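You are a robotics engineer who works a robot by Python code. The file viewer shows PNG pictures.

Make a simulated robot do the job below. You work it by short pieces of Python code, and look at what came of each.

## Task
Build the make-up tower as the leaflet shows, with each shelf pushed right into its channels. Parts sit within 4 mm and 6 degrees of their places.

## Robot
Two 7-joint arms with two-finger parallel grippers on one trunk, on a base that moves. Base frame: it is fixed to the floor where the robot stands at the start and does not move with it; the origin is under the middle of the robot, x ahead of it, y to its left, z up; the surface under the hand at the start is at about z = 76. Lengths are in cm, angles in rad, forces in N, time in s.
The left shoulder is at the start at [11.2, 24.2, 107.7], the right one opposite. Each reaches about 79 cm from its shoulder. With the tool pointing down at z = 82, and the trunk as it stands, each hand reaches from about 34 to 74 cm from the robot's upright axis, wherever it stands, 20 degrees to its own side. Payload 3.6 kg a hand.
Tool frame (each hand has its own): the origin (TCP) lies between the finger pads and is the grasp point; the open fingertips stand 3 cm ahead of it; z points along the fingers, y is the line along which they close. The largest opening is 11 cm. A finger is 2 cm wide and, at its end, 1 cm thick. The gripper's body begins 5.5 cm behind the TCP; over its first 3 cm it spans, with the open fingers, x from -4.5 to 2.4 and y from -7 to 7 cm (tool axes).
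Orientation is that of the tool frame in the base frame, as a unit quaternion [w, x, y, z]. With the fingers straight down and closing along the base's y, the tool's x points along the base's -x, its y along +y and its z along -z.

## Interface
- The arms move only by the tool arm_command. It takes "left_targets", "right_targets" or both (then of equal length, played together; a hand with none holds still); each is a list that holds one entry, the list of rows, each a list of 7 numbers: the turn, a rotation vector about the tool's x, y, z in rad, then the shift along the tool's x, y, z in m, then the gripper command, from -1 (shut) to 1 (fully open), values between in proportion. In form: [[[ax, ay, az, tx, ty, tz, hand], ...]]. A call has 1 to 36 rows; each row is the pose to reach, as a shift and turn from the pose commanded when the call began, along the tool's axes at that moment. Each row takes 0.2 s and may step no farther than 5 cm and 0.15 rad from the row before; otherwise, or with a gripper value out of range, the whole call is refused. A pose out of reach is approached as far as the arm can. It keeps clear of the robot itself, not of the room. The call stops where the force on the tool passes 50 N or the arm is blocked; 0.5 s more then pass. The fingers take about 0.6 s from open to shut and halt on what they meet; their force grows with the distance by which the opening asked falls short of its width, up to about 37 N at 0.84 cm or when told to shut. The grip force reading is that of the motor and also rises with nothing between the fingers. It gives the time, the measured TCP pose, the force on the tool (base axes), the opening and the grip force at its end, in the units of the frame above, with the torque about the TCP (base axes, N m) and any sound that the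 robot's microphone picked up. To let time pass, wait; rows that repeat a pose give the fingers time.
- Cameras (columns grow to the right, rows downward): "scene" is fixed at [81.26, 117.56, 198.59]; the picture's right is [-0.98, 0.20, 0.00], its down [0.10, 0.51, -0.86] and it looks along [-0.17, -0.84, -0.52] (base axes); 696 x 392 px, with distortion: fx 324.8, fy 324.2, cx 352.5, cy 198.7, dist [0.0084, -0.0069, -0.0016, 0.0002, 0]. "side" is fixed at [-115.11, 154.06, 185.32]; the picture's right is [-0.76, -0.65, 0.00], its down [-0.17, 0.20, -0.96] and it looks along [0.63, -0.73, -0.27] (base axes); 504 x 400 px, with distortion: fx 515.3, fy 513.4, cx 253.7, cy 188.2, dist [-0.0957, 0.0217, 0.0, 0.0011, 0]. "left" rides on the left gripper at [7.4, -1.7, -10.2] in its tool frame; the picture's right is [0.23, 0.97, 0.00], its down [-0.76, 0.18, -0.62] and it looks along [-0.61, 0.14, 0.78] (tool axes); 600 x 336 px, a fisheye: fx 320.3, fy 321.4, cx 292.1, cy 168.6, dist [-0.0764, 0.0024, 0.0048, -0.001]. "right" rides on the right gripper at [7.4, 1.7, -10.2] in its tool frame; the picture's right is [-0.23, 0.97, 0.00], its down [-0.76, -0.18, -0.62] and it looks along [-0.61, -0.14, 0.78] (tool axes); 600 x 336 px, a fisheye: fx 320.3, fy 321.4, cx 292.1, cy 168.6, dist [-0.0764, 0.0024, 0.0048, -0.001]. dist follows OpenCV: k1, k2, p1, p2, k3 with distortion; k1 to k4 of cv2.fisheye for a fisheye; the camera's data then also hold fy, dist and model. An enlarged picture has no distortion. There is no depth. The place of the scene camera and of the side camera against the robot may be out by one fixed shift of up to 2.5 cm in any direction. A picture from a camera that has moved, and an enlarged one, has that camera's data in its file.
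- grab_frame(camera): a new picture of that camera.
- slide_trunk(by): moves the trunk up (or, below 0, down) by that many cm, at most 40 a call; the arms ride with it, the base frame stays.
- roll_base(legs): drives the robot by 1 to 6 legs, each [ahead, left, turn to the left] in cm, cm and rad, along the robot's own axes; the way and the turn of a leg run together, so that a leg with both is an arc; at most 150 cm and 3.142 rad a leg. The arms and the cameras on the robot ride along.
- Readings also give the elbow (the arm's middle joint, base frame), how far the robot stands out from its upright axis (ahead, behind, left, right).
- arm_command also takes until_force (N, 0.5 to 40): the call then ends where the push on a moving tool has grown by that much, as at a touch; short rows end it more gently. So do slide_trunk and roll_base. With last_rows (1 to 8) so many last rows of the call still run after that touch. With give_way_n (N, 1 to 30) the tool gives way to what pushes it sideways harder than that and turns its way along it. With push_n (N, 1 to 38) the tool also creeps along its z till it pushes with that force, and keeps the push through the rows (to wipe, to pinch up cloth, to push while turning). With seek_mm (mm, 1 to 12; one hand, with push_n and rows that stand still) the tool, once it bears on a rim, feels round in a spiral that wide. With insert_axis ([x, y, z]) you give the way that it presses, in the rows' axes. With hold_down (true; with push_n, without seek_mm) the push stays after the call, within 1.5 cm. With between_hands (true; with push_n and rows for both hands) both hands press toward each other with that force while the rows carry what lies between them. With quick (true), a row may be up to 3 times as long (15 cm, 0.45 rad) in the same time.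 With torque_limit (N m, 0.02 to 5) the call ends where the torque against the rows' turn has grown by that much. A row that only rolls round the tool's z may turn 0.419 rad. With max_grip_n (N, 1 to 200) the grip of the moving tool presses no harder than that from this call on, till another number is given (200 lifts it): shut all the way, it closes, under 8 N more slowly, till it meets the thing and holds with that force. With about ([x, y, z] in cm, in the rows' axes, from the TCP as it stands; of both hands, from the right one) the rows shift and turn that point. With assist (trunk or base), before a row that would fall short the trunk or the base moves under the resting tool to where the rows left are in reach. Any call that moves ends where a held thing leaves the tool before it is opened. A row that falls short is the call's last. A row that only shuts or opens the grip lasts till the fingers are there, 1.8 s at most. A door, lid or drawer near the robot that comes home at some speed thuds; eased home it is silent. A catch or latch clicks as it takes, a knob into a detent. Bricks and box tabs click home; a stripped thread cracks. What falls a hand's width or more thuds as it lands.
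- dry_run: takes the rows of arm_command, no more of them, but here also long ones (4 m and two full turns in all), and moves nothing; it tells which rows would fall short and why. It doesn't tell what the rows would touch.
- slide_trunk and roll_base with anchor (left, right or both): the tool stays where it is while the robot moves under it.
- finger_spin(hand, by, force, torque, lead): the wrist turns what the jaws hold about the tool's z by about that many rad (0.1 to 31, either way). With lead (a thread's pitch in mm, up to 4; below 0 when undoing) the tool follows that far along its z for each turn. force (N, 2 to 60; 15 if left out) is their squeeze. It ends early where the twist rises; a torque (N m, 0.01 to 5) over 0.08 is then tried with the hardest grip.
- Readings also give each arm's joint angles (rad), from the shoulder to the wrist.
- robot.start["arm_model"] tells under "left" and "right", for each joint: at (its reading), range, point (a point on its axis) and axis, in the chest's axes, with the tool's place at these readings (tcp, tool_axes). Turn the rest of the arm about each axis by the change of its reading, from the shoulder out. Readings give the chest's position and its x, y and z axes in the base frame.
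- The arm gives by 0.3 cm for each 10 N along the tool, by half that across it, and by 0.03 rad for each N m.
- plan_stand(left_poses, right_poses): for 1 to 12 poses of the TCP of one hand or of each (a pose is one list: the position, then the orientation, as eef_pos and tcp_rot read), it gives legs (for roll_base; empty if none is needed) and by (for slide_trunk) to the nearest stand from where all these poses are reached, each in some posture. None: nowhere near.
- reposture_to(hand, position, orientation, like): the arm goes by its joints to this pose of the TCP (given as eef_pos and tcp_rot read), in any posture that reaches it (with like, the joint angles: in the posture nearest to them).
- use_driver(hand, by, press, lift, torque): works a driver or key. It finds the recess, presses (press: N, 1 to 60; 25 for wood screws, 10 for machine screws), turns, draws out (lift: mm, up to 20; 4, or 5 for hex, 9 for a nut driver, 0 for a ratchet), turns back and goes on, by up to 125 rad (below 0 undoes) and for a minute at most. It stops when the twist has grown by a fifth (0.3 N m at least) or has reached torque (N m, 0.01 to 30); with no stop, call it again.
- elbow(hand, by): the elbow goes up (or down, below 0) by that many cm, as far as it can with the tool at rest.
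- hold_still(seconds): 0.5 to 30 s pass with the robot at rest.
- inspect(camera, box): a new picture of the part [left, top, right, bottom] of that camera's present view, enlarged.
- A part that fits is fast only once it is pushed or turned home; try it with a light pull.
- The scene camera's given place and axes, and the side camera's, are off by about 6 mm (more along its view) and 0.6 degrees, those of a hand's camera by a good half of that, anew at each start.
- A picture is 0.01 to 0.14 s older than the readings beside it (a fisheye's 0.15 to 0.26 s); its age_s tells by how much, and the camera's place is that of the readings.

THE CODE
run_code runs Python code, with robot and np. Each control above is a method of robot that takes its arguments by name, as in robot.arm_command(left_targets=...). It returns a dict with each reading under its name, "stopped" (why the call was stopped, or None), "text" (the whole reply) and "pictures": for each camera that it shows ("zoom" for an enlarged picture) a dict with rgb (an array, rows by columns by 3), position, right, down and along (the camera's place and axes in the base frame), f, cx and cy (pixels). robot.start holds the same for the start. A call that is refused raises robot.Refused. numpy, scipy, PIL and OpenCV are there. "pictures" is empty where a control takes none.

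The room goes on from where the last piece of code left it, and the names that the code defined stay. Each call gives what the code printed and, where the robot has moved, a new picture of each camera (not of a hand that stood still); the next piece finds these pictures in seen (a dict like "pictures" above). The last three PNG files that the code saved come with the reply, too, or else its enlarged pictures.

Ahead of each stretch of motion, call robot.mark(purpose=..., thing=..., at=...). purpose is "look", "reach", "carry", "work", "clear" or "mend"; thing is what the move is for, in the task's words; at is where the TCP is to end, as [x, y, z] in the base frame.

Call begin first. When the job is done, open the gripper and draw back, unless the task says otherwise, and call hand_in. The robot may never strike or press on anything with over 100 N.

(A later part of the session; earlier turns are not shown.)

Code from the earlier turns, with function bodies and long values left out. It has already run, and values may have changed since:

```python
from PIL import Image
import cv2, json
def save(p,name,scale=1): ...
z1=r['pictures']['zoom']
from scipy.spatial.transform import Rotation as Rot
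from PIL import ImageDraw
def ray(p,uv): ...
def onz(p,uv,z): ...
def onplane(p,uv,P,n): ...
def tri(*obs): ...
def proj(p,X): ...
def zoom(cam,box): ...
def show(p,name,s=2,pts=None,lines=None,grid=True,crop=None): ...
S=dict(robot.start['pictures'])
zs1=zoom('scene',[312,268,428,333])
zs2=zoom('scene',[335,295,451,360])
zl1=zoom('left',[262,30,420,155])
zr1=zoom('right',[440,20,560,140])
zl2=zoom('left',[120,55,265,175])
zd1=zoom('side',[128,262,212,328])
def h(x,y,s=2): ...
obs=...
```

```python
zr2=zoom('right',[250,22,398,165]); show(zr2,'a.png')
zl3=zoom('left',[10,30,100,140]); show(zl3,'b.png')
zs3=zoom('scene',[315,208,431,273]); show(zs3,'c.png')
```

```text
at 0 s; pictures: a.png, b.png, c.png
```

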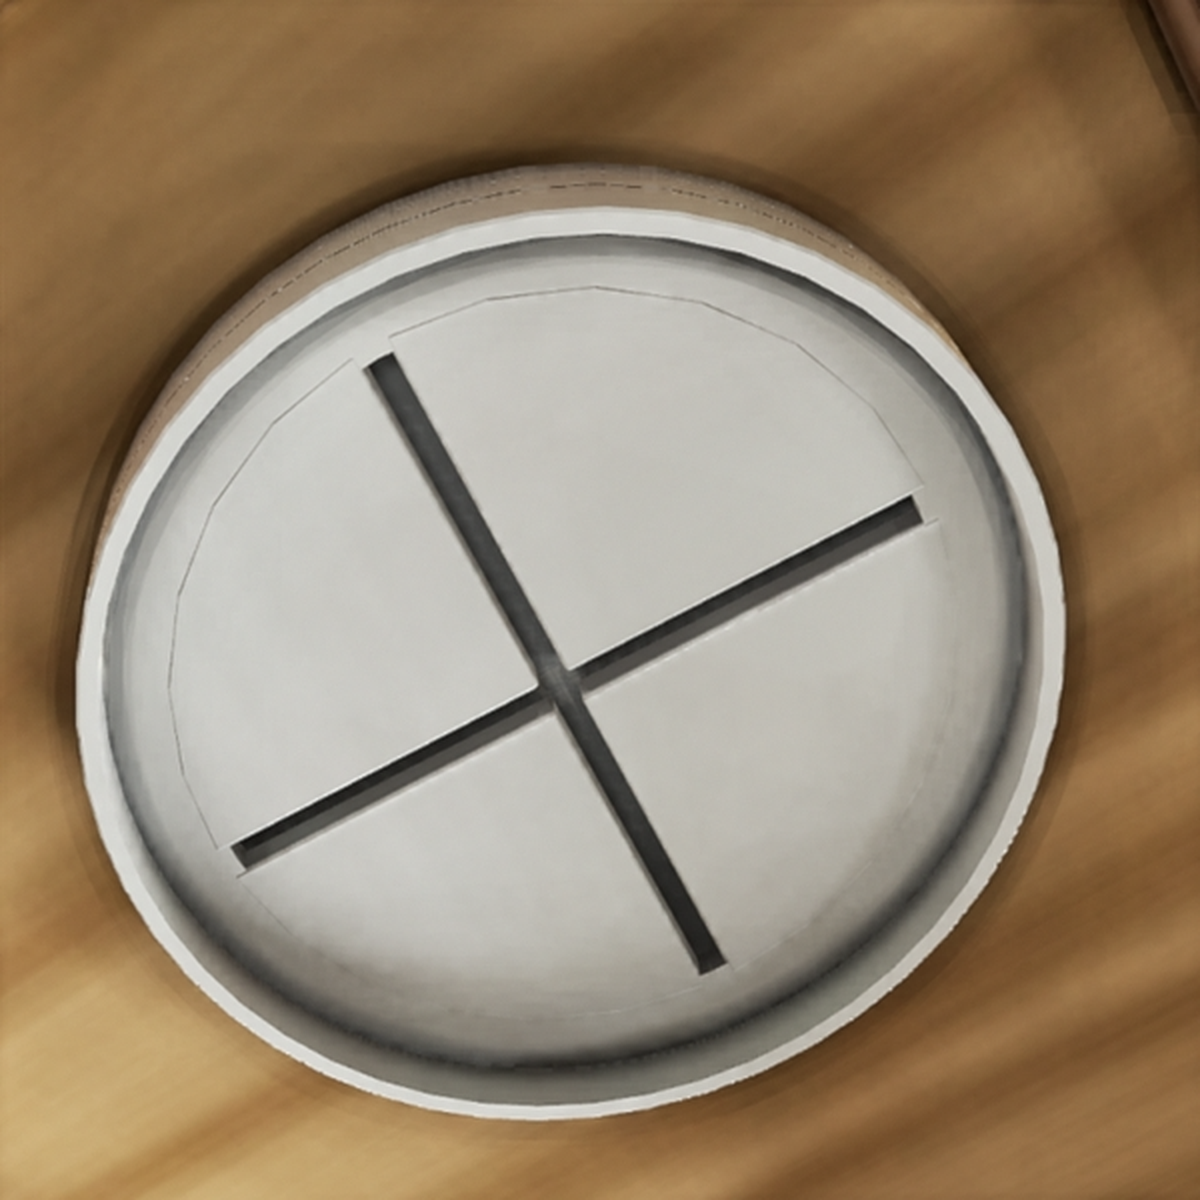

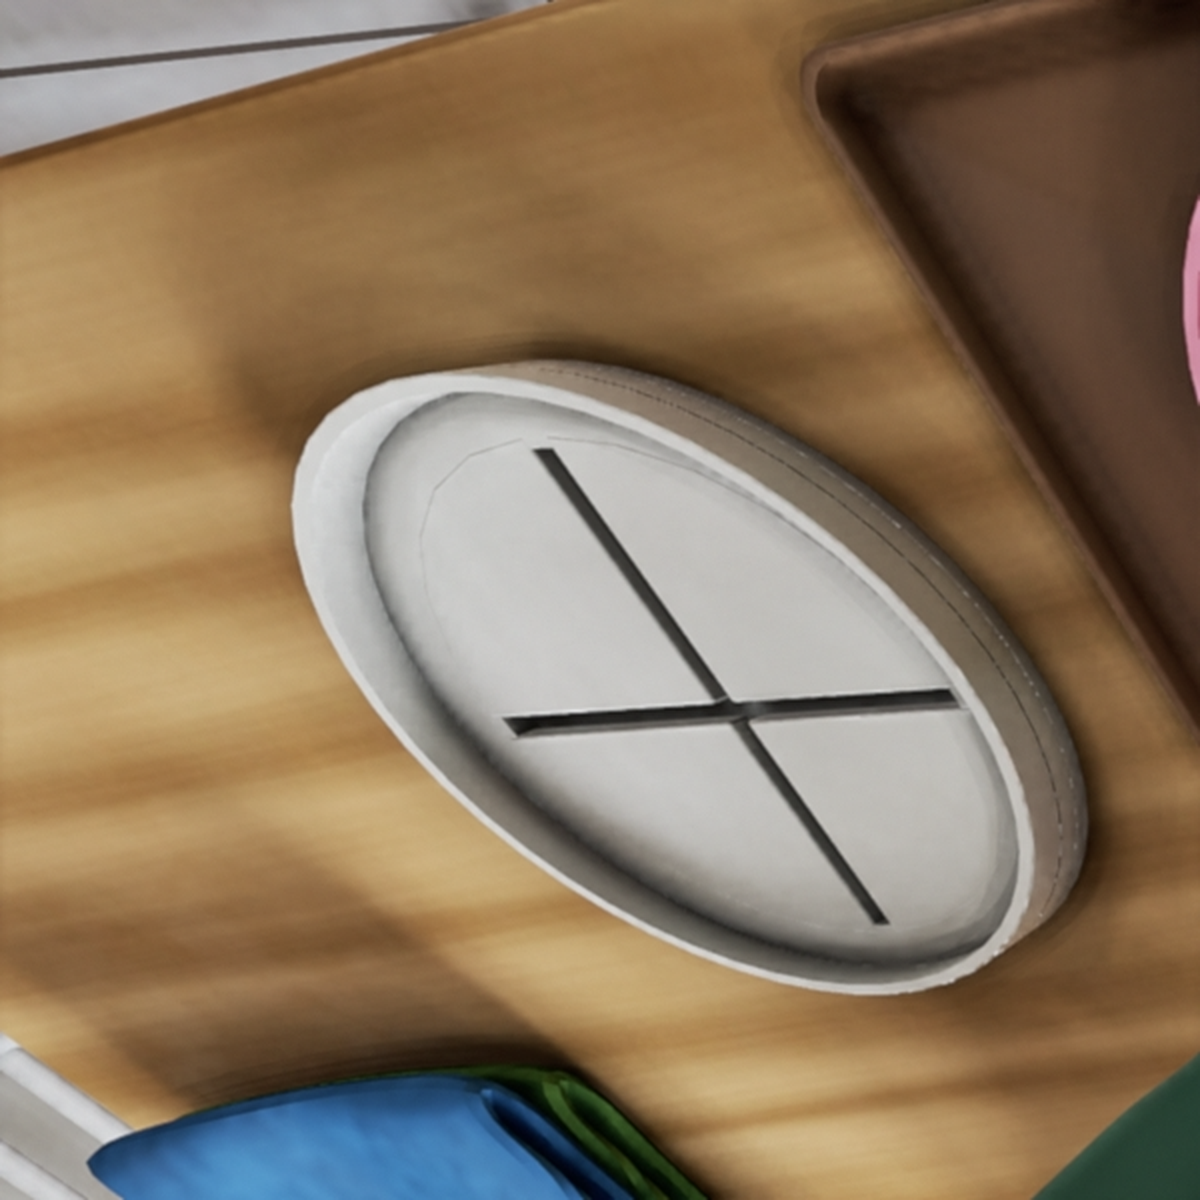

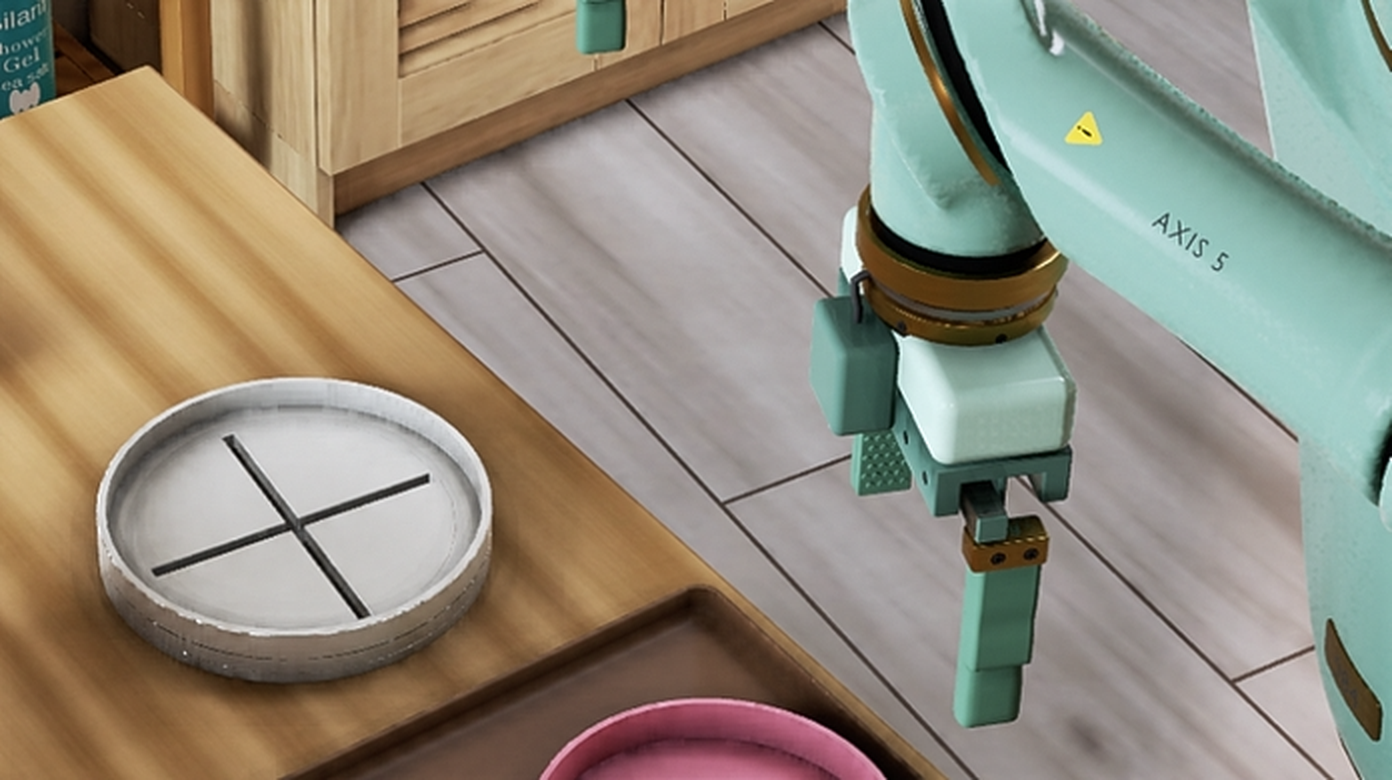

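```python
z=zoom('scene',[320,150,436,215]); show(z,'a.png')
zd2=zoom('side',[145,165,255,235]); show(zd2,'b.png',s=2.5)
z=zd1.copy(); z['rgb']=(255*(zd1['rgb']/255.)**0.5).astype(np.uint8); show(z,'c.png',s=4,crop=(40,80,340,330))
```

```text
at 0 s; pictures: a.png, b.png, c.png
```

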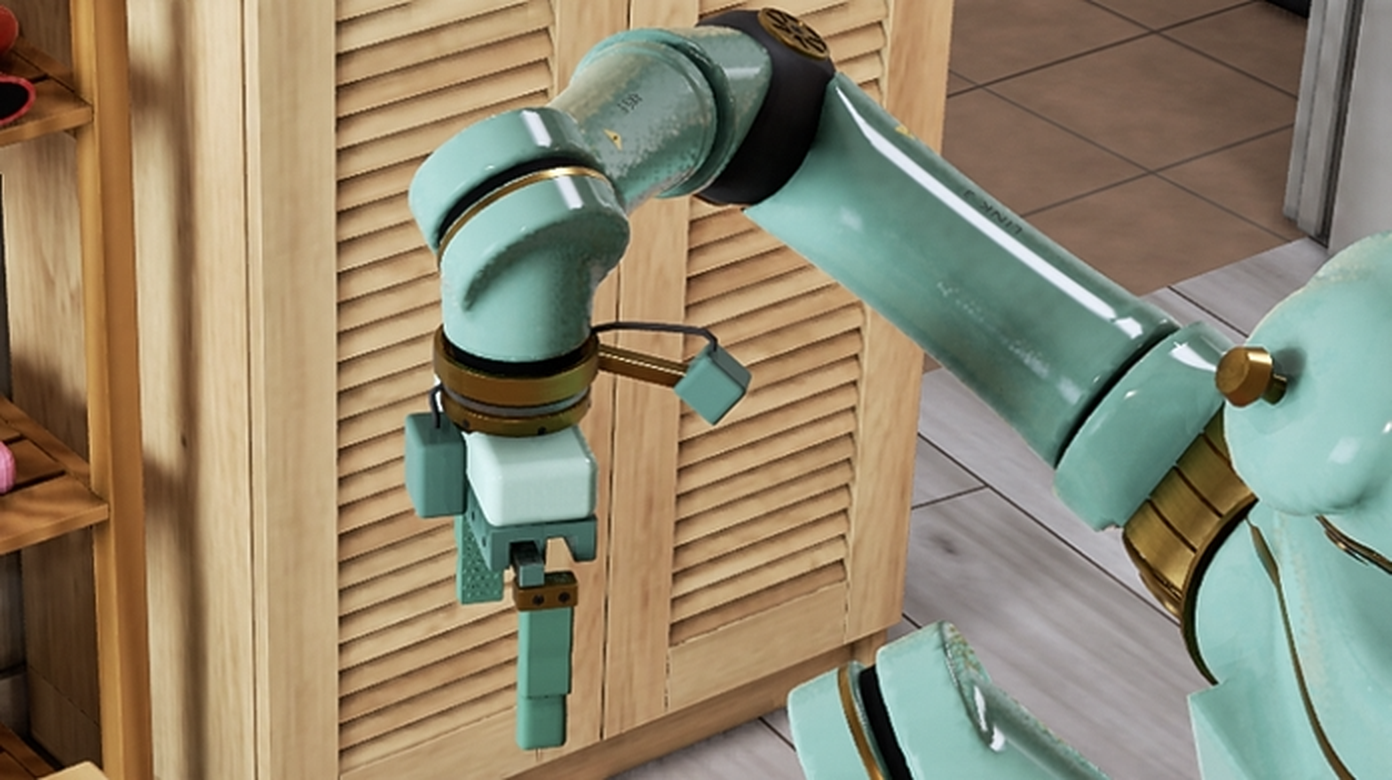

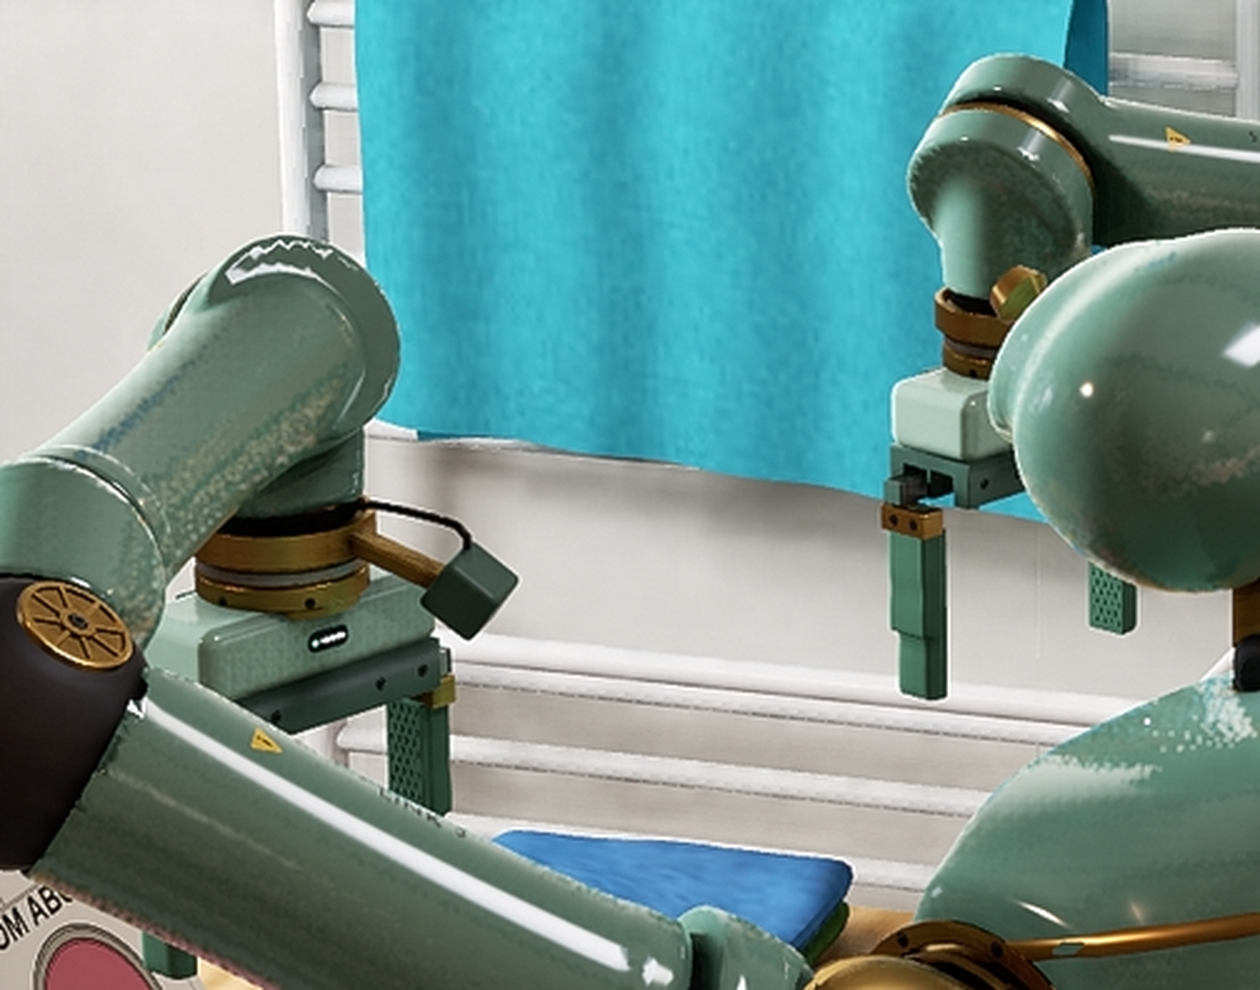

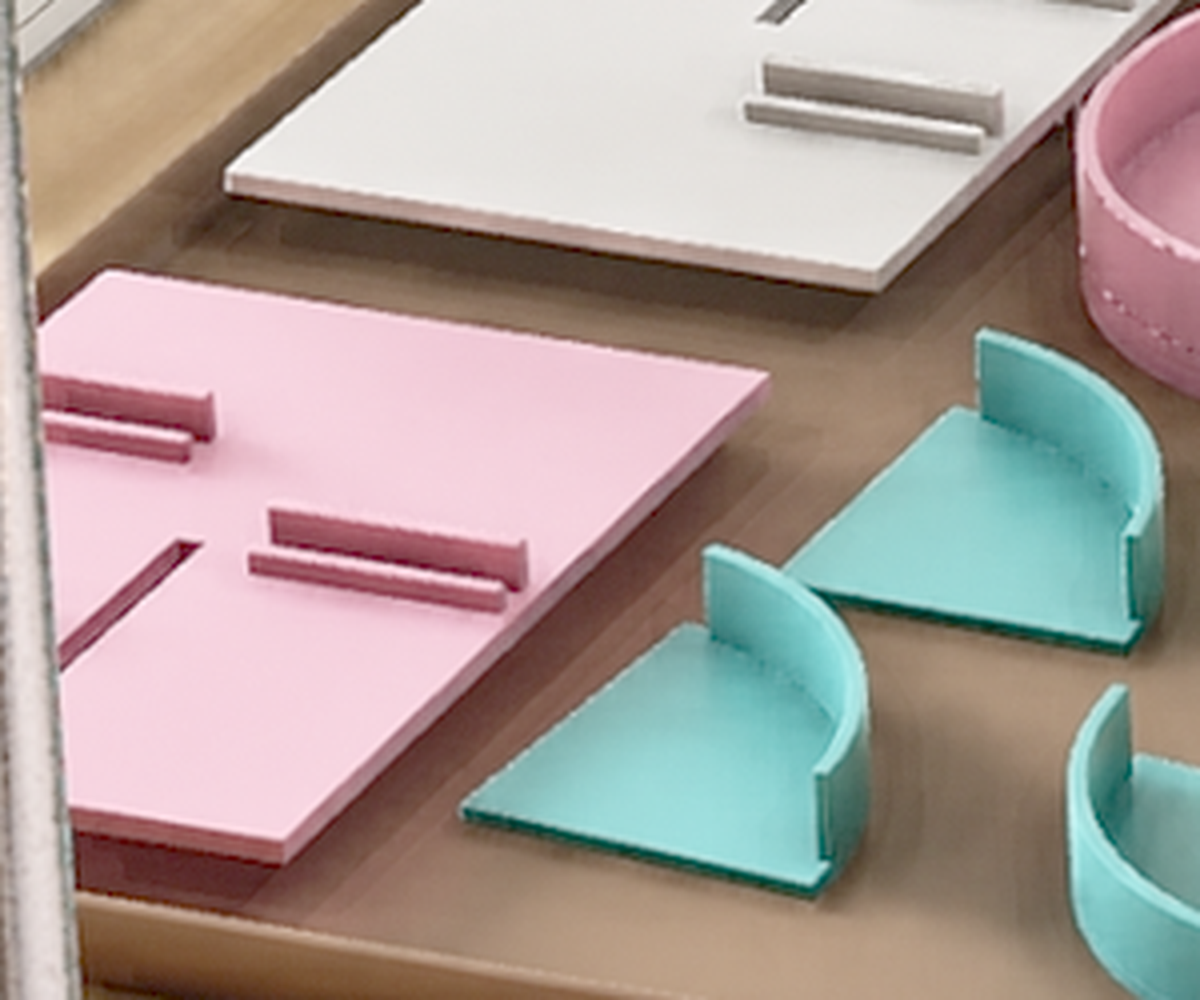

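```python
from scipy.optimize import least_squares
for z in (zl1,zl2,zl3): z['cam']='left'
for z in (zr1,zr2): z['cam']='right'
for z in (zs1,zs2,zs3): z['cam']='scene'
for z in (zd1,zd2): z['cam']='side'
for c in S: S[c]['cam']=c
obs['bN']=[(zr2,h(381,360)),(zl3,h(543,450)),(zs3,h(429,478))]
obs['bF']=[(zr2,h(713,969)),(zl3,h(882,923)),(zs3,h(153,571))]
obs['bR']=[(zr2,h(237,859)),(zl3,h(509,728)),(zs3,h(227,437))]
obs['bL']=[(zr2,h(918,508)),(zl3,h(955,698))]
obs['bC']=[(zr2,h(561,686)),(zl3,h(738,709)),(zs3,h(296,526))]
CAMS=['left','right','scene','side']
CAL={c:np.zeros(6) for c in CAMS}
def cal(p,C=None):
    C=CAL if C is None else C
    c=C[p['cam']]
    R=np.stack([p['right'],p['down'],p['along']],1).astype(float)
    U,_,Vt=np.linalg.svd(R); R=U@Vt
    R2=R@Rot.from_rotvec(c[:3]).as_matrix()
    q=dict(p); q['position']=np.array(p['position'])+R@c[3:]; q['right'],q['down'],q['along']=R2.T
    return q
def bundle(obs,extra=None,verbose=True):
    keys=list(obs)
    X0=[tri(*[(cal(p),uv) for p,uv in obs[k]])[0] for k in keys]
    x0=np.concatenate([CAL[c] for c in CAMS]+X0)
    def res(x):
        C={c:x[6*i:6*i+6] for i,c in enumerate(CAMS)}
        P={k:x[24+3*i:27+3*i] for i,k in enumerate(keys)}
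        r=[];cache={}
        for k in keys:
            for p,uv in obs[k]:
                if id(p) not in cache: cache[id(p)]=cal(p,C)
                r+=list((proj(cache[id(p)],P[k])[0]-uv)/p.get('sig',0.7))
        for c in CAMS:
            hand=c in('left','right')
            r+=list(C[c][:3]/(0.005 if hand else 0.008))+list(C[c][3:]/(0.25 if hand else 1.3))
        if extra: r+=list(extra(P,C))
        return np.array(r)
    s=least_squares(res,x0,loss='soft_l1',f_scale=2)
    C={c:s.x[6*i:6*i+6] for i,c in enumerate(CAMS)}
    P={k:s.x[24+3*i:27+3*i] for i,k in enumerate(keys)}
    if verbose:
        for c in CAMS: print(c,C[c])
        for k in keys: print(k,P[k],np.array([np.linalg.norm(proj(cal(p,C),P[k])[0]-uv) for p,uv in obs[k]]).round(1))
    return C,P
def ex(P,C):
    zz=np.array([P[k][2] for k in['pA','pB','pC','pD','wA','wB','wC','wD']]); zb=np.array([P[k][2] for k in['bN','bF','bR','bL','bC']])
    return list((zz-zz.mean())/0.03)+list((zb-zb.mean())/0.03)
CAL,P=bundle(obs,ex)
d=lambda a,b:np.linalg.norm(P[a]-P[b])
print(d('pA','pB'),d('pC','pD'),d('pA','pD'),d('pB','pC'),d('wA','wB'),d('wC','wD'),d('wA','wD'),d('wB','wC'),d('bN','bF'),d('bR','bL'))
ang=lambda a,b:np.degrees(np.arctan2(*(P[b]-P[a])[[1,0]]))
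print(ang('pA','pB'),ang('pD','pC'),ang('pA','pD'),ang('pB','pC'),ang('wA','wB'),ang('wD','wC'),ang('wA','wD'),ang('wB','wC'),ang('bN','bF'),ang('bR','bL'))
```

```text
left [ 0.003 -0.005 -0.001  0.14  -0.148 -0.138]
right [-0.001  0.005  0.002 -0.009  0.217  0.144]
scene [-0.005  0.008 -0.003 -0.01   0.388  0.833]
side [ 0.     0.005 -0.001  0.318  0.149 -0.032]
pA [50.209 18.842 78.717] [0.6 0.4 0.6 0.2]
pB [63.412 24.361 78.719] [0.5 0.4 0.3 0.1]
pC [56.067 41.828 78.722] [0.1 0.1]
pD [42.896 36.282 78.722] [0.  0.3 0.4]
wA [59.292 -2.867 78.728] [0.3 0.2 0.7 0.4]
wB [72.506  2.688 78.72 ] [0.  0.2 0.3]
wC [65.199 20.102 78.717] [0.9 0.3 0.7 0.2]
wD [51.97  14.557 78.706] [1.2 1.  0.3 0.5]
wS [62.485  8.741 78.727] [0.5 0.1 0.7 0.5]
s1a [48.398 15.784 77.427] [0.9 0.7 0.4 0.4]
bN [ 52.707 -23.047  77.889] [0.4 0.6 0.7]
bF [ 66.545 -18.941  77.89 ] [0.4 0.4 0.7]
bR [ 61.743 -27.979  77.881] [0.  0.4 0.6]
bL [ 57.54  -14.061  77.881] [0.1 0.3]
bC [ 59.543 -20.941  77.832] [1.  2.2 0.2]
14.310424663565676 14.291195309086929 18.910955104244117 18.94803838130328 14.334477905721391 14.344150749199422 18.900077662150295 18.884401663959597 14.434690460381328 14.538344408474975
22.68703972837601 22.835587742969135 112.75132971329509 112.80949547122434 22.804280949104122 22.74169377993355 112.79081179374933 112.76148433949642 16.52715772560072 106.80380069485722
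at 0 s; pictures: none, as the robot has not moved
```

```python
def T(*o): 
    X,e=tri(*[(cal(p),uv) for p,uv in o]); return X,e.round(2)
def Z(p,uv,z): return onz(cal(p),uv,z)
zp=78.72
# panel frames: u across (toward far), v up the panel, n normal
def frame(A,B,C,D):
    u=(B-A)+(C-D);u/=np.linalg.norm(u);v=(D-A)+(C-B);v-=u*(u@v);v/=np.linalg.norm(v)
    return (A+B)/2,np.stack([u,v,np.cross(u,v)],1)
Op,Rp=frame(*[P['p'+k] for k in 'ABCD']);Ow,Rw=frame(*[P['w'+k] for k in 'ABCD'])
lp=lambda X:(X-Op)@Rp; lw=lambda X:(X-Ow)@Rw
print('pink rails (top ends)')
for nm,o in {'mid tall out':[(zl1,h(543,374)),(zs2,h(616,255)),(zd1,h(429,539,2.5))],'mid tall in':[(zl1,h(562,636)),(zs2,h(502,322)),(zd1,h(270,517,2.5))],
 'mid short out':[(zl1,h(588,358)),(zs2,h(631,280)),(zd1,h(415,566,2.5))],'mid short in':[(zl1,h(603,618)),(zs2,h(517,347)),(zd1,h(257,544,2.5))],
 'low tall in':[(zl1,h(407,808)),(zs2,h(372,298)),(zd1,h(233,446,2.5))],'low tall out':[(zl1,h(432,1008)),(zs2,h(254,367))],
 'low short in':[(zl1,h(447,789)),(zs2,h(387,323)),(zd1,h(219,474,2.5))],'low short out':[(zl1,h(468,989)),(zs2,h(268,392))],
 'up tall in':[(zl1,h(739,755)),(zs2,h(491,437))],'up tall out':[(zl1,h(744,965)),(zs2,h(370,511))],
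 'up short in':[(zl1,h(778,740)),(zs2,h(506,464))],'up short out':[(zl1,h(780,946)),(zs2,h(385,538))]}.items():
    X,e=T(*o);print(nm,X,lp(X),e)
print('slot',[lp(Z(zl1,h(*a),zp)) for a in [(570,675),(571,701),(1027,604),(1020,632),(1041,591),(1036,641)]])
print('white')
for nm,o in {'up tall out':[(zl2,h(680,399)),(zr1,h(519,521)),(zs1,h(574,235))],'up tall in':[(zl2,h(768,637)),(zr1,h(541,680)),(zs1,h(466,290))],
 'up short out':[(zl2,h(728,381)),(zr1,h(546,498)),(zs1,h(586,259))],'up short in':[(zl2,h(813,618)),(zr1,h(562,657)),(zs1,h(479,313))],
 'low tall out':[(zr1,h(254,670)),(zs1,h(476,129))],'low tall in':[(zr1,h(289,810)),(zs1,h(371,182))]}.items():
    X,e=T(*o);print(nm,X,lw(X),e)
print('slot',[lw(Z(zl2,h(*a),zp)) for a in [(658,692),(668,713)]])
print('shelves')
for nm,o in {'s1 tip':[(zs1,h(882,509)),(zl1,h(305,211))],'s1 b':[(zs1,h(1032,425)),(zd1,h(806,598,2.5))],
 's2 tip':[(zs2,h(742,382)),(zl1,h(817,203)),(zd1,h(388,705,2.5))],'s2 a':[(zs2,h(626,233)),(zl1,h(417,234)),(zd1,h(526,590,2.5))],'s2 b':[(zs2,h(906,297)),(zd1,h(610,753,2.5))],
 's2 wall a':[(zs2,h(648,194)),(zl1,h(436,215)),(zd1,h(543,542,2.5))],'s2 wall b':[(zs2,h(893,253)),(zd1,h(614,683,2.5))],
 's3 tip':[(zs2,h(1025,81)),(zd1,h(1012,722,2.5))],'s3 wall a':[(zs2,h(884,125)),(zd1,h(800,629,2.5))],'s3 wall b':[(zs2,h(1125,190)),(zd1,h(861,777,2.5))]}.items():
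    print(nm,*T(*o))
print('table',[Z(z1|{'cam':'scene'},a,76.2) for a in [(551,267),(348,360),(192,158),(343,85),(517,250),(217,260),(112,319),(15,155)]], Z(zs3,h(148,66),76.2))
```

```text
pink rails (top ends)
mid tall out [46.919 27.445 79.692] [-6.86   9.215  0.972] [0.04 0.01 0.03]
mid tall in [51.765 29.469 79.625] [-1.608  9.207  0.905] [0.04 0.08 0.06]
mid short out [46.573 28.272 79.253] [-6.86  10.112  0.534] [0.03 0.01 0.03]
mid short in [51.397 30.269 79.175] [-1.639 10.087  0.455] [0.04 0.08 0.06]
low tall in [56.124 27.513 79.703] [1.654 5.717 0.983] [0.05 0.01 0.06]
low tall out [60.933 29.541 79.688] [6.873 5.726 0.969] [0.01 0.01]
low short in [55.749 28.329 79.222] [1.624 6.614 0.502] [0.04 0.02 0.04]
low short out [60.566 30.31  79.205] [6.832 6.578 0.485] [0.03 0.03]
up tall in [53.409 33.942 79.68 ] [ 1.638 12.696  0.959] [0. 0.]
up tall out [58.233 35.982 79.7  ] [ 6.875 12.71   0.979] [0.02 0.02]
up short in [53.081 34.777 79.24 ] [ 1.658 13.592  0.519] [0.01 0.01]
up short out [57.863 36.777 79.215] [ 6.842 13.586  0.494] [0.04 0.04]
slot [array([-0.27 ,  9.436,  0.   ]), array([ 0.319,  9.419, -0.   ]), array([-0.281, 18.687, -0.002]), array([ 0.312, 18.587, -0.002]), array([-0.517, 18.947, -0.002]), array([ 0.567, 18.924, -0.002])]
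white
up tall out [54.631  8.958 79.663] [-6.887 12.703  0.948] [0.09 0.08 0.07]
up tall in [59.48  10.961 79.737] [-1.641 12.673  1.021] [0.03 0.02 0.03]
up short out [54.306  9.81  79.191] [-6.857 13.615  0.476] [0.02 0.04 0.05]
up short in [59.119 11.765 79.23 ] [-1.663 13.554  0.515] [0.03 0.01 0.03]
low tall out [57.285  2.447 79.689] [-6.96   5.673  0.969] [0.09 0.09]
low tall in [62.158  4.476 79.688] [-1.682  5.657  0.967] [0.01 0.01]
slot [array([-0.282,  9.45 ,  0.002]), array([0.253, 9.47 , 0.002])]
shelves
s1 tip [45.699 22.664 77.545] [0.01 0.01]
s1 b [38.803 19.92  77.501] [0.01 0.01]
s2 tip [43.396 31.938 77.391] [0.04 0.03 0.04]
s2 a [45.64  24.854 77.422] [0.04 0.03 0.05]
s2 b [36.287 29.648 77.435] [0.03 0.03]
s2 wall a [44.845 24.788 79.276] [0.07 0.02 0.06]
s2 wall b [36.747 29.012 79.224] [0.03 0.03]
s3 tip [28.368 21.347 77.817] [0.08 0.08]
s3 wall a [35.063 23.405 79.251] [0.05 0.05]
s3 wall b [27.28  28.127 79.332] [0.06 0.06]
table [array([19.234, 34.512, 76.2  ]), array([56.18 , 43.664, 76.2  ]), array([74.496, -0.929, 76.2  ]), array([ 41.554, -15.167,  76.2  ]), array([23.32 , 30.288, 76.2  ]), array([72.896, 22.452, 76.2  ]), array([90.23 , 30.007, 76.2  ]), array([106.994,  -8.119,  76.2  ])] [ 60.864 -62.792  76.2  ]
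at 0 s; pictures: none, as the robot has not moved
```

```python
def q2R(q): return Rot.from_quat([q[1],q[2],q[3],q[0]]).as_matrix()
def R2q(R):
    q=Rot.from_matrix(R).as_quat(); return [q[3],q[0],q[1],q[2]]
st=robot.start
def pose(r,hn): return np.array(r[hn+'_eef_pos'],float),q2R(r[hn+'_tcp_rot'])
def boxlines(x0,x1,y0,y1,z0,z1):
    c=lambda i,j,k:[(x0,x1)[i],(y0,y1)[j],(z0,z1)[k]]
    L=[]
    for a in(0,1):
        for b in (0,1):
            L+= [[c(0,a,b),c(1,a,b)],[c(a,0,b),c(a,1,b)],[c(a,b,0),c(a,b,1)]]
    return [np.array(l,float) for l in L]
pr,Rr=pose(st,'right')
zs4=zoom('scene',[320,150,436,215]); zs4['cam']='scene'
L=boxlines(-2.4,2.4,-6.5,6.5,-11,-5.5)+boxlines(-1,1,5.5,6.5,-4,3)+boxlines(-1,1,-6.5,-5.5,-4,3)
show(cal(zs4),'a.png',s=5,lines=[l@Rr.T+pr for l in L],crop=(170,150,390,385))
show(cal(zd2),'b.png',s=6,lines=[l@Rr.T+pr for l in L],crop=(320,100,480,290))
# in the hand camera
for hn in('left','right'):
    p,R=pose(st,hn)
    if hn=='right':
        for uv in[(60,308),(77,252),(517,188),(541,247)]:
            print(uv,(onplane(cal(S[hn]),uv,p+R@[2.4,0,0],R[:,0])-p)@R)
show(cal(S['right']),'c.png',s=2,lines=[np.linspace(l[0],l[1],20)@Rr.T+pr for l in L])
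```

```text
(60, 308) [ 2.4   -5.759 -8.128]
(77, 252) [ 2.4   -5.989 -6.182]
(517, 188) [ 2.4    5.38  -6.288]
(541, 247) [ 2.4    5.153 -7.901]
at 0 s; pictures: a.png, b.png, c.png
```

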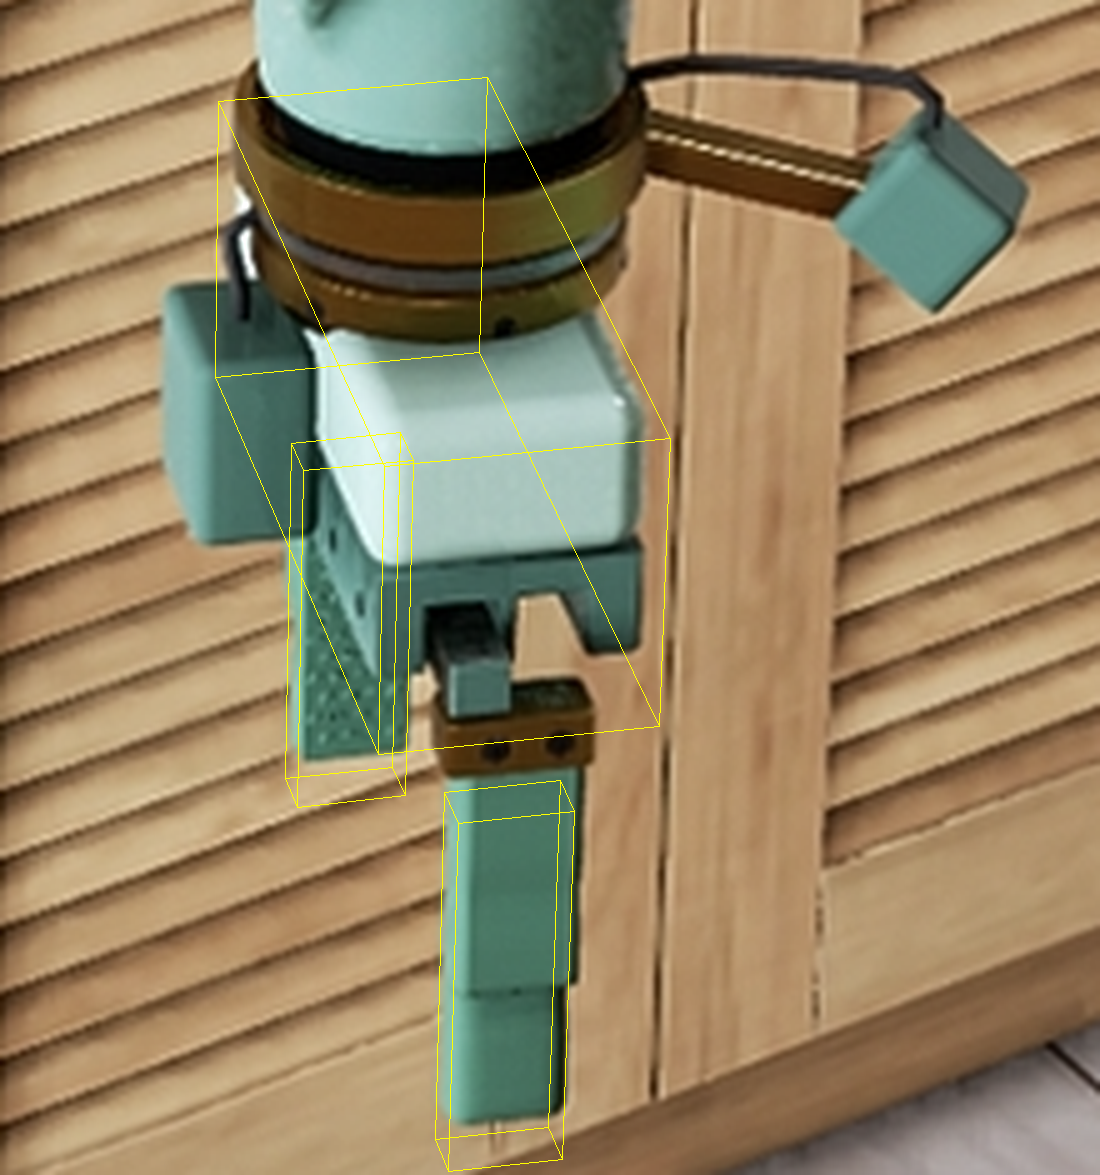

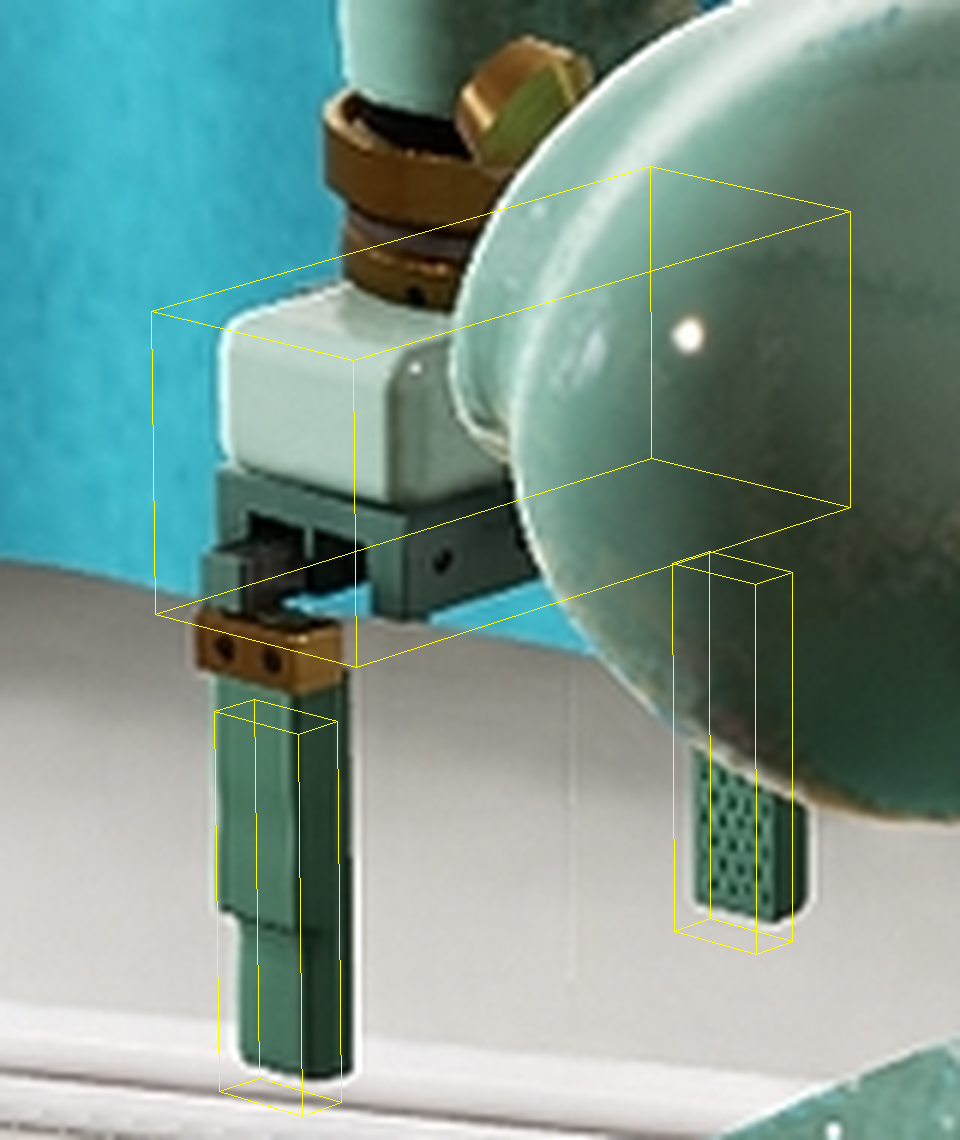

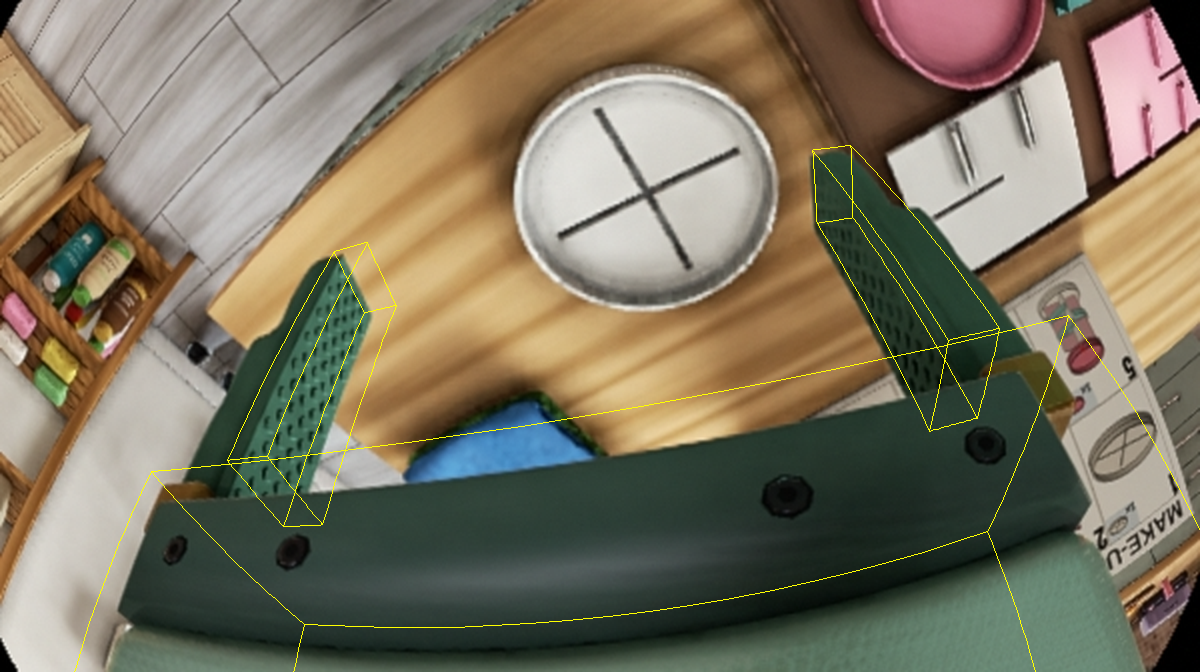

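```python
AM=st['arm_model']
def chest(r):
    A=np.array(r['chest axes'],float).T; U,_,Vt=np.linalg.svd(A); return np.array(r['chest position'],float),U@Vt
def fk(hn,q,ch):
    m=AM[hn];R=np.eye(3);t=np.zeros(3);pts=[];axs=[]
    for i in range(7):
        a=np.array(m['axis'][i]);a=a/np.linalg.norm(a);p=np.array(m['point'][i])
        pts.append(R@p+t);axs.append(R@a)
        Ri=Rot.from_rotvec(a*(q[i]-m['at'][i])).as_matrix()
        t=R@(p-Ri@p)+t;R=R@Ri
    tcp=R@np.array(m['tcp'])+t;Rt=R@np.array(m['tool_axes']).T
    c,C=ch
    return C@tcp+c,C@Rt,np.array(pts)@C.T+c,np.array(axs)@C.T
for hn in('left','right'):
    p,R,pts,_=fk(hn,st[hn+'_joint angles'],chest(st));print(p,R.round(2).tolist(),pts,sep='\n')
def ik(hn,p,R,q0,ch,it=60,mid=0.0):
    q=np.array(q0,float);lo,hi=np.array(AM[hn]['range']).T
    for _ in range(it):
        pp,RR,pts,ax=fk(hn,q,ch)
        e=np.r_[(p-pp)/30,Rot.from_matrix(R@RR.T).as_rotvec()]
        if np.linalg.norm(e)<2e-3 and _>3: break
        J=np.r_[np.cross(ax,pp-pts).T/30,ax.T]
        w=np.ones(7)
        for k in range(3):
            Jw=J*w;Ji=Jw.T@np.linalg.inv(Jw@Jw.T+1e-3*np.eye(6))
            dq=w*(Ji@e)
            if mid:
                g=-(np.maximum(0,q-(hi-.35))-np.maximum(0,(lo+.35)-q))*mid
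                dq+=w*((np.eye(7)-Ji@Jw)@g)
            b=((q>=hi-1e-4)&(dq>0))|((q<=lo+1e-4)&(dq<0))
            if not b.any():break
            w[b]=0
        n=np.abs(dq).max()
        q=np.clip(q+dq*min(1,.3/max(n,1e-9)),lo,hi)
    return q,np.linalg.norm(e)
def hd(a): a=np.radians(a);return np.array([np.cos(a),np.sin(a),0])
UP=np.array([0,0,1.])
def RT(z,y):
    z=np.array(z,float);z/=np.linalg.norm(z);y=np.array(y,float);y=y-z*(y@z);y/=np.linalg.norm(y);return np.stack([np.cross(y,z),y,z],1)
def row(p0,R0,p,R,g): return list(map(float,np.r_[Rot.from_matrix(R0.T@R).as_rotvec(),R0.T@(np.array(p)-p0)/100,g]))
def dry(hn,poses,r=None):
    p0,R0=pose(r or last,hn)
    return robot.dry_run(**{hn+'_targets':[[row(p0,R0,p,R,1) for p,R in poses]]})['text']
last=st
Rv=RT(-UP,hd(112.8))
pk=Op+Rp@[3.6,13.15,3];wk=Ow+Rw@[-3.6,13.15,3];print(pk,wk)
print(dry('left',[(pk+[0,0,10],Rv),(pk,Rv)]))
print(dry('right',[(wk+[0,0,10],Rv),(wk,Rv)]))
for hn,p in(('left',pk),('right',wk)):
    q,e=ik(hn,p,Rv,st[hn+'_joint angles'],chest(st));print(q,e,fk(hn,q,chest(st))[2][3])
```

```text
[ 43.751  20.479 109.173]
[[-1.0, -0.0, -0.0], [-0.0, 1.0, -0.0], [0.0, -0.0, -1.0]]
[[ 11.227  17.37  107.652]
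 [ 11.227  24.17  107.652]
 [ 15.779  30.905 112.289]
 [ 28.419  44.673 123.952]
 [ 34.723  37.779 126.432]
 [ 43.761  20.495 128.181]
 [ 43.752  20.483 122.675]]
[ 46.794 -22.672 108.076]
[[-1.0, 0.0, -0.0], [0.0, 1.0, -0.0], [0.0, -0.0, -1.0]]
[[ 11.227 -17.37  107.652]
 [ 11.227 -24.17  107.652]
 [ 16.362 -31.15  111.203]
 [ 30.336 -45.498 120.379]
 [ 37.033 -39.227 123.427]
 [ 46.81  -22.655 127.076]
 [ 46.802 -22.657 121.582]]
[55.043 35.12  81.721] [57.488 10.644 81.715]
every row is in reach
right hand would fall short: row 1, 2 (row 1: joint 7 at its end (1 is at the shoulder); short by 1.7 cm and 0.017 rad; another posture of the arm reaches the last pose; with assist the robot looks for a place from which the rows are in reach)
[ 1.927  0.988 -1.927  1.617  2.063 -1.538  1.463] 1.961211894210986e-05 [ 30.689  48.709 108.507]
[ 1.856 -0.333 -1.995  0.715 -1.681  1.56  -3.002] 0.0019611317601116577 [ 39.873 -11.474 107.152]
at 0 s; pictures: scene, side
```

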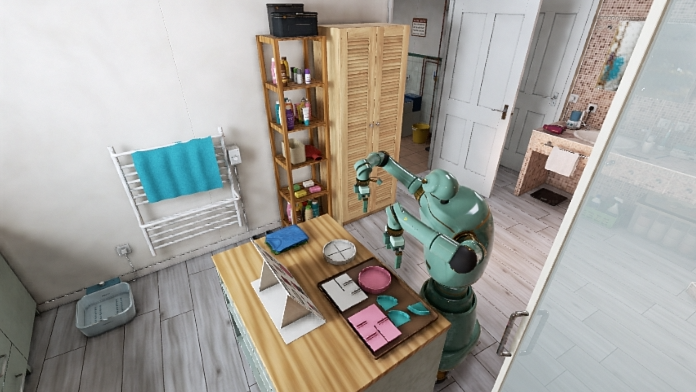

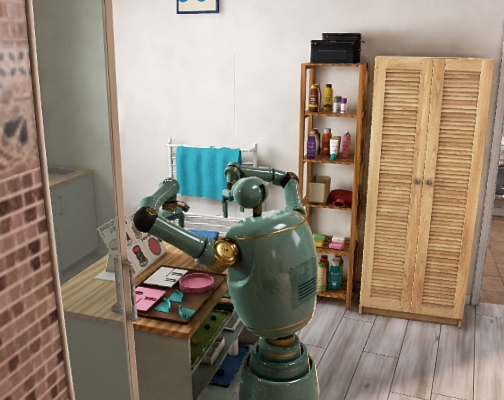

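```python
ch0=chest(st)
def chest_at(x,y,th,ch=ch0):
    Rz=Rot.from_rotvec([0,0,np.radians(th)]).as_matrix();return Rz@ch[0]+[x,y,0],Rz@ch[1]
def interp(a,b,t):
    return a[0]+(b[0]-a[0])*t, a[1]@Rot.from_rotvec(Rot.from_matrix(a[1].T@b[1]).as_rotvec()*t).as_matrix()
def sim(hn,q,way,ch,pr=True):
    # way: list of (name,p,R,chest or None)
    cur=fk(hn,q,ch)[:2];lo,hi=np.array(AM[hn]['range']).T
    for nm,p,R,c2 in way:
        c2=c2 or ch;worst=0;mm=9
        for t in np.linspace(0,1,25)[1:]:
            cc=interp(ch,c2,t);q,e=ik(hn,*interp(cur,(np.array(p,float),R),t),q,cc,mid=.1);worst=max(worst,e);mm=min(mm,np.minimum(q-lo,hi-q).min())
        ch=c2;cur=(np.array(p,float),R)
        pts=fk(hn,q,ch)[2]
        if pr: print(f'{nm:12s}',q.round(2),'err %.3f marg %.2f'%(worst,mm),'elb',pts[3].round(0),'wr',pts[5].round(0))
    return q
TW=np.array([59.6,-21.0,77.0]);Xp=hd(16.6);Yp=hd(106.6)
chB=chest_at(1.6,-29.7,12.8);mv=np.array([1.6,-29.7,0])
for sg in(1,-1):
    print('left',sg)
    Rk=RT(-UP,sg*hd(112.8));Rpl=RT(Xp,sg*UP);pp=TW-3.2*Xp-3.6*Yp+13.15*UP
    sim('left',st['left_joint angles'],[('pick',pk,Rk,None),('lift',pk+[0,0,20],Rk,None),('step',pk+[0,-30,20],Rk,chB),('over',pp+[0,0,8],Rpl,None),('place',pp,Rpl,None),('back',pp-12*Xp,Rpl,None)],ch0)
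    print('right',sg)
    Rpl=RT(Yp,sg*UP);pp=TW-3.2*Yp-3.6*Xp+13.15*UP
    sim('right',st['right_joint angles'],[('mid',wk+[0,-15,12],RT(-UP,hd(10 if sg>0 else -130)) if sg>0 else RT(-UP,hd(10)),None),('pick',wk,Rk,None),('lift',wk+[0,0,20],Rk,None),('step',wk+[0,-45,25],Rk,chB),('over',pp+[0,0,22],Rpl,None),('place',pp,Rpl,None)],ch0)
```

```text
left 1
pick         [ 1.95  0.98 -1.96  1.62  2.07 -1.52  1.45] err 0.000 marg 0.04 elb [ 31.  49. 109.] wr [ 55.  35. 101.]
lift         [ 2.39  0.94 -1.96  1.55  2.56 -2.03  1.63] err 0.000 marg 0.30 elb [ 29.  48. 118.] wr [ 55.  35. 121.]
step         [ 2.25  0.59 -1.84  1.36  2.57 -1.99  1.56] err 0.000 marg 0.29 elb [ 29.  17. 118.] wr [ 55.   5. 121.]
over         [ 2.17 -0.28 -2.15  1.74  1.32 -2.28  1.55] err 0.000 marg 0.12 elb [ 37.  -8. 116.] wr [ 39. -31.  98.]
place        [ 1.77 -0.2  -2.09  1.62  1.   -2.42  1.45] err 0.000 marg 0.13 elb [ 38.  -6. 104.] wr [ 39. -31.  90.]
back         [ 1.12 -0.14 -1.71  1.85  0.45 -2.78  1.04] err 0.000 marg 0.03 elb [31. -6. 87.] wr [ 28. -34.  90.]
right 1
mid          [ 1.96  0.24 -1.6   1.35 -2.09  1.96 -1.28] err 0.000 marg 0.21 elb [ 42. -29. 111.] wr [ 58.  -4. 113.]
pick         [ 1.86 -0.33 -2.    0.71 -1.68  1.56 -3.  ] err 0.002 marg 0.00 elb [ 40. -11. 107.] wr [ 57.  11. 101.]
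lift         [ 2.22 -0.2  -1.78  0.85 -1.72  1.86 -3.  ] err 0.141 marg 0.00 elb [ 39. -15. 118.] wr [ 56.   8. 121.]
step         [ 2.54  0.54 -2.02  1.59 -1.57  1.86 -3.  ] err 0.132 marg 0.00 elb [ 43. -59. 125.] wr [ 57. -34. 126.]
over         [ 1.53  0.74 -0.98  1.63 -0.82  1.08 -2.94] err 0.006 marg 0.00 elb [ 46. -64. 102.] wr [ 62. -43. 112.]
place        [ 0.72  0.54 -0.45  1.57 -1.43  1.28 -3.  ] err 0.351 marg 0.00 elb [ 35. -62.  84.] wr [ 60. -47.  88.]
left -1
pick         [ 1.43  0.99 -1.23  1.62  1.98 -1.93 -1.53] err 0.000 marg 0.04 elb [ 29.  49. 101.] wr [ 55.  35. 101.]
lift         [ 1.98  0.97 -1.37  1.55  2.59 -2.44 -1.2 ] err 0.000 marg 0.27 elb [ 31.  48. 111.] wr [ 55.  35. 121.]
step         [ 1.97  0.6  -1.37  1.36  2.53 -2.39 -1.29] err 0.000 marg 0.28 elb [ 30.  17. 112.] wr [ 55.   5. 121.]
over         [ 1.97 -0.17 -1.99  1.74  1.17 -2.43 -1.72] err 0.000 marg 0.23 elb [ 38.  -5. 111.] wr [ 39. -31.  98.]
place        [ 1.71 -0.17 -2.04  1.62  0.93 -2.42 -1.75] err 0.000 marg 0.23 elb [ 38.  -5. 103.] wr [ 39. -31.  90.]
back         [ 1.11 -0.14 -1.71  1.85  0.42 -2.76 -2.13] err 0.000 marg 0.07 elb [31. -6. 87.] wr [ 28. -34.  90.]
right -1
mid          [ 1.96  0.24 -1.6   1.35 -2.09  1.96 -1.28] err 0.000 marg 0.21 elb [ 42. -29. 111.] wr [ 58.  -4. 113.]
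pick         [ 1.65 -0.3  -1.49  0.71 -2.37  1.85  0.02] err 0.000 marg 0.10 elb [ 40. -12. 103.] wr [ 57.  11. 101.]
lift         [ 2.08 -0.36 -1.49  0.55 -2.21  2.2  -0.24] err 0.000 marg 0.04 elb [ 38. -10. 115.] wr [ 57.  11. 121.]
step         [ 2.15  0.59 -1.45  1.57 -2.19  2.37 -0.02] err 0.000 marg 0.10 elb [ 47. -60. 117.] wr [ 57. -34. 126.]
over         [ 1.22  0.42 -0.37  1.63 -1.52  1.48  0.41] err 0.000 marg 0.51 elb [ 45. -57.  93.] wr [ 62. -43. 112.]
place        [ 0.84  0.42 -0.45  1.47 -1.49  1.51 -0.16] err 0.000 marg 0.82 elb [ 38. -58.  85.] wr [ 62. -43.  90.]
at 0 s; pictures: none, as the robot has not moved
```

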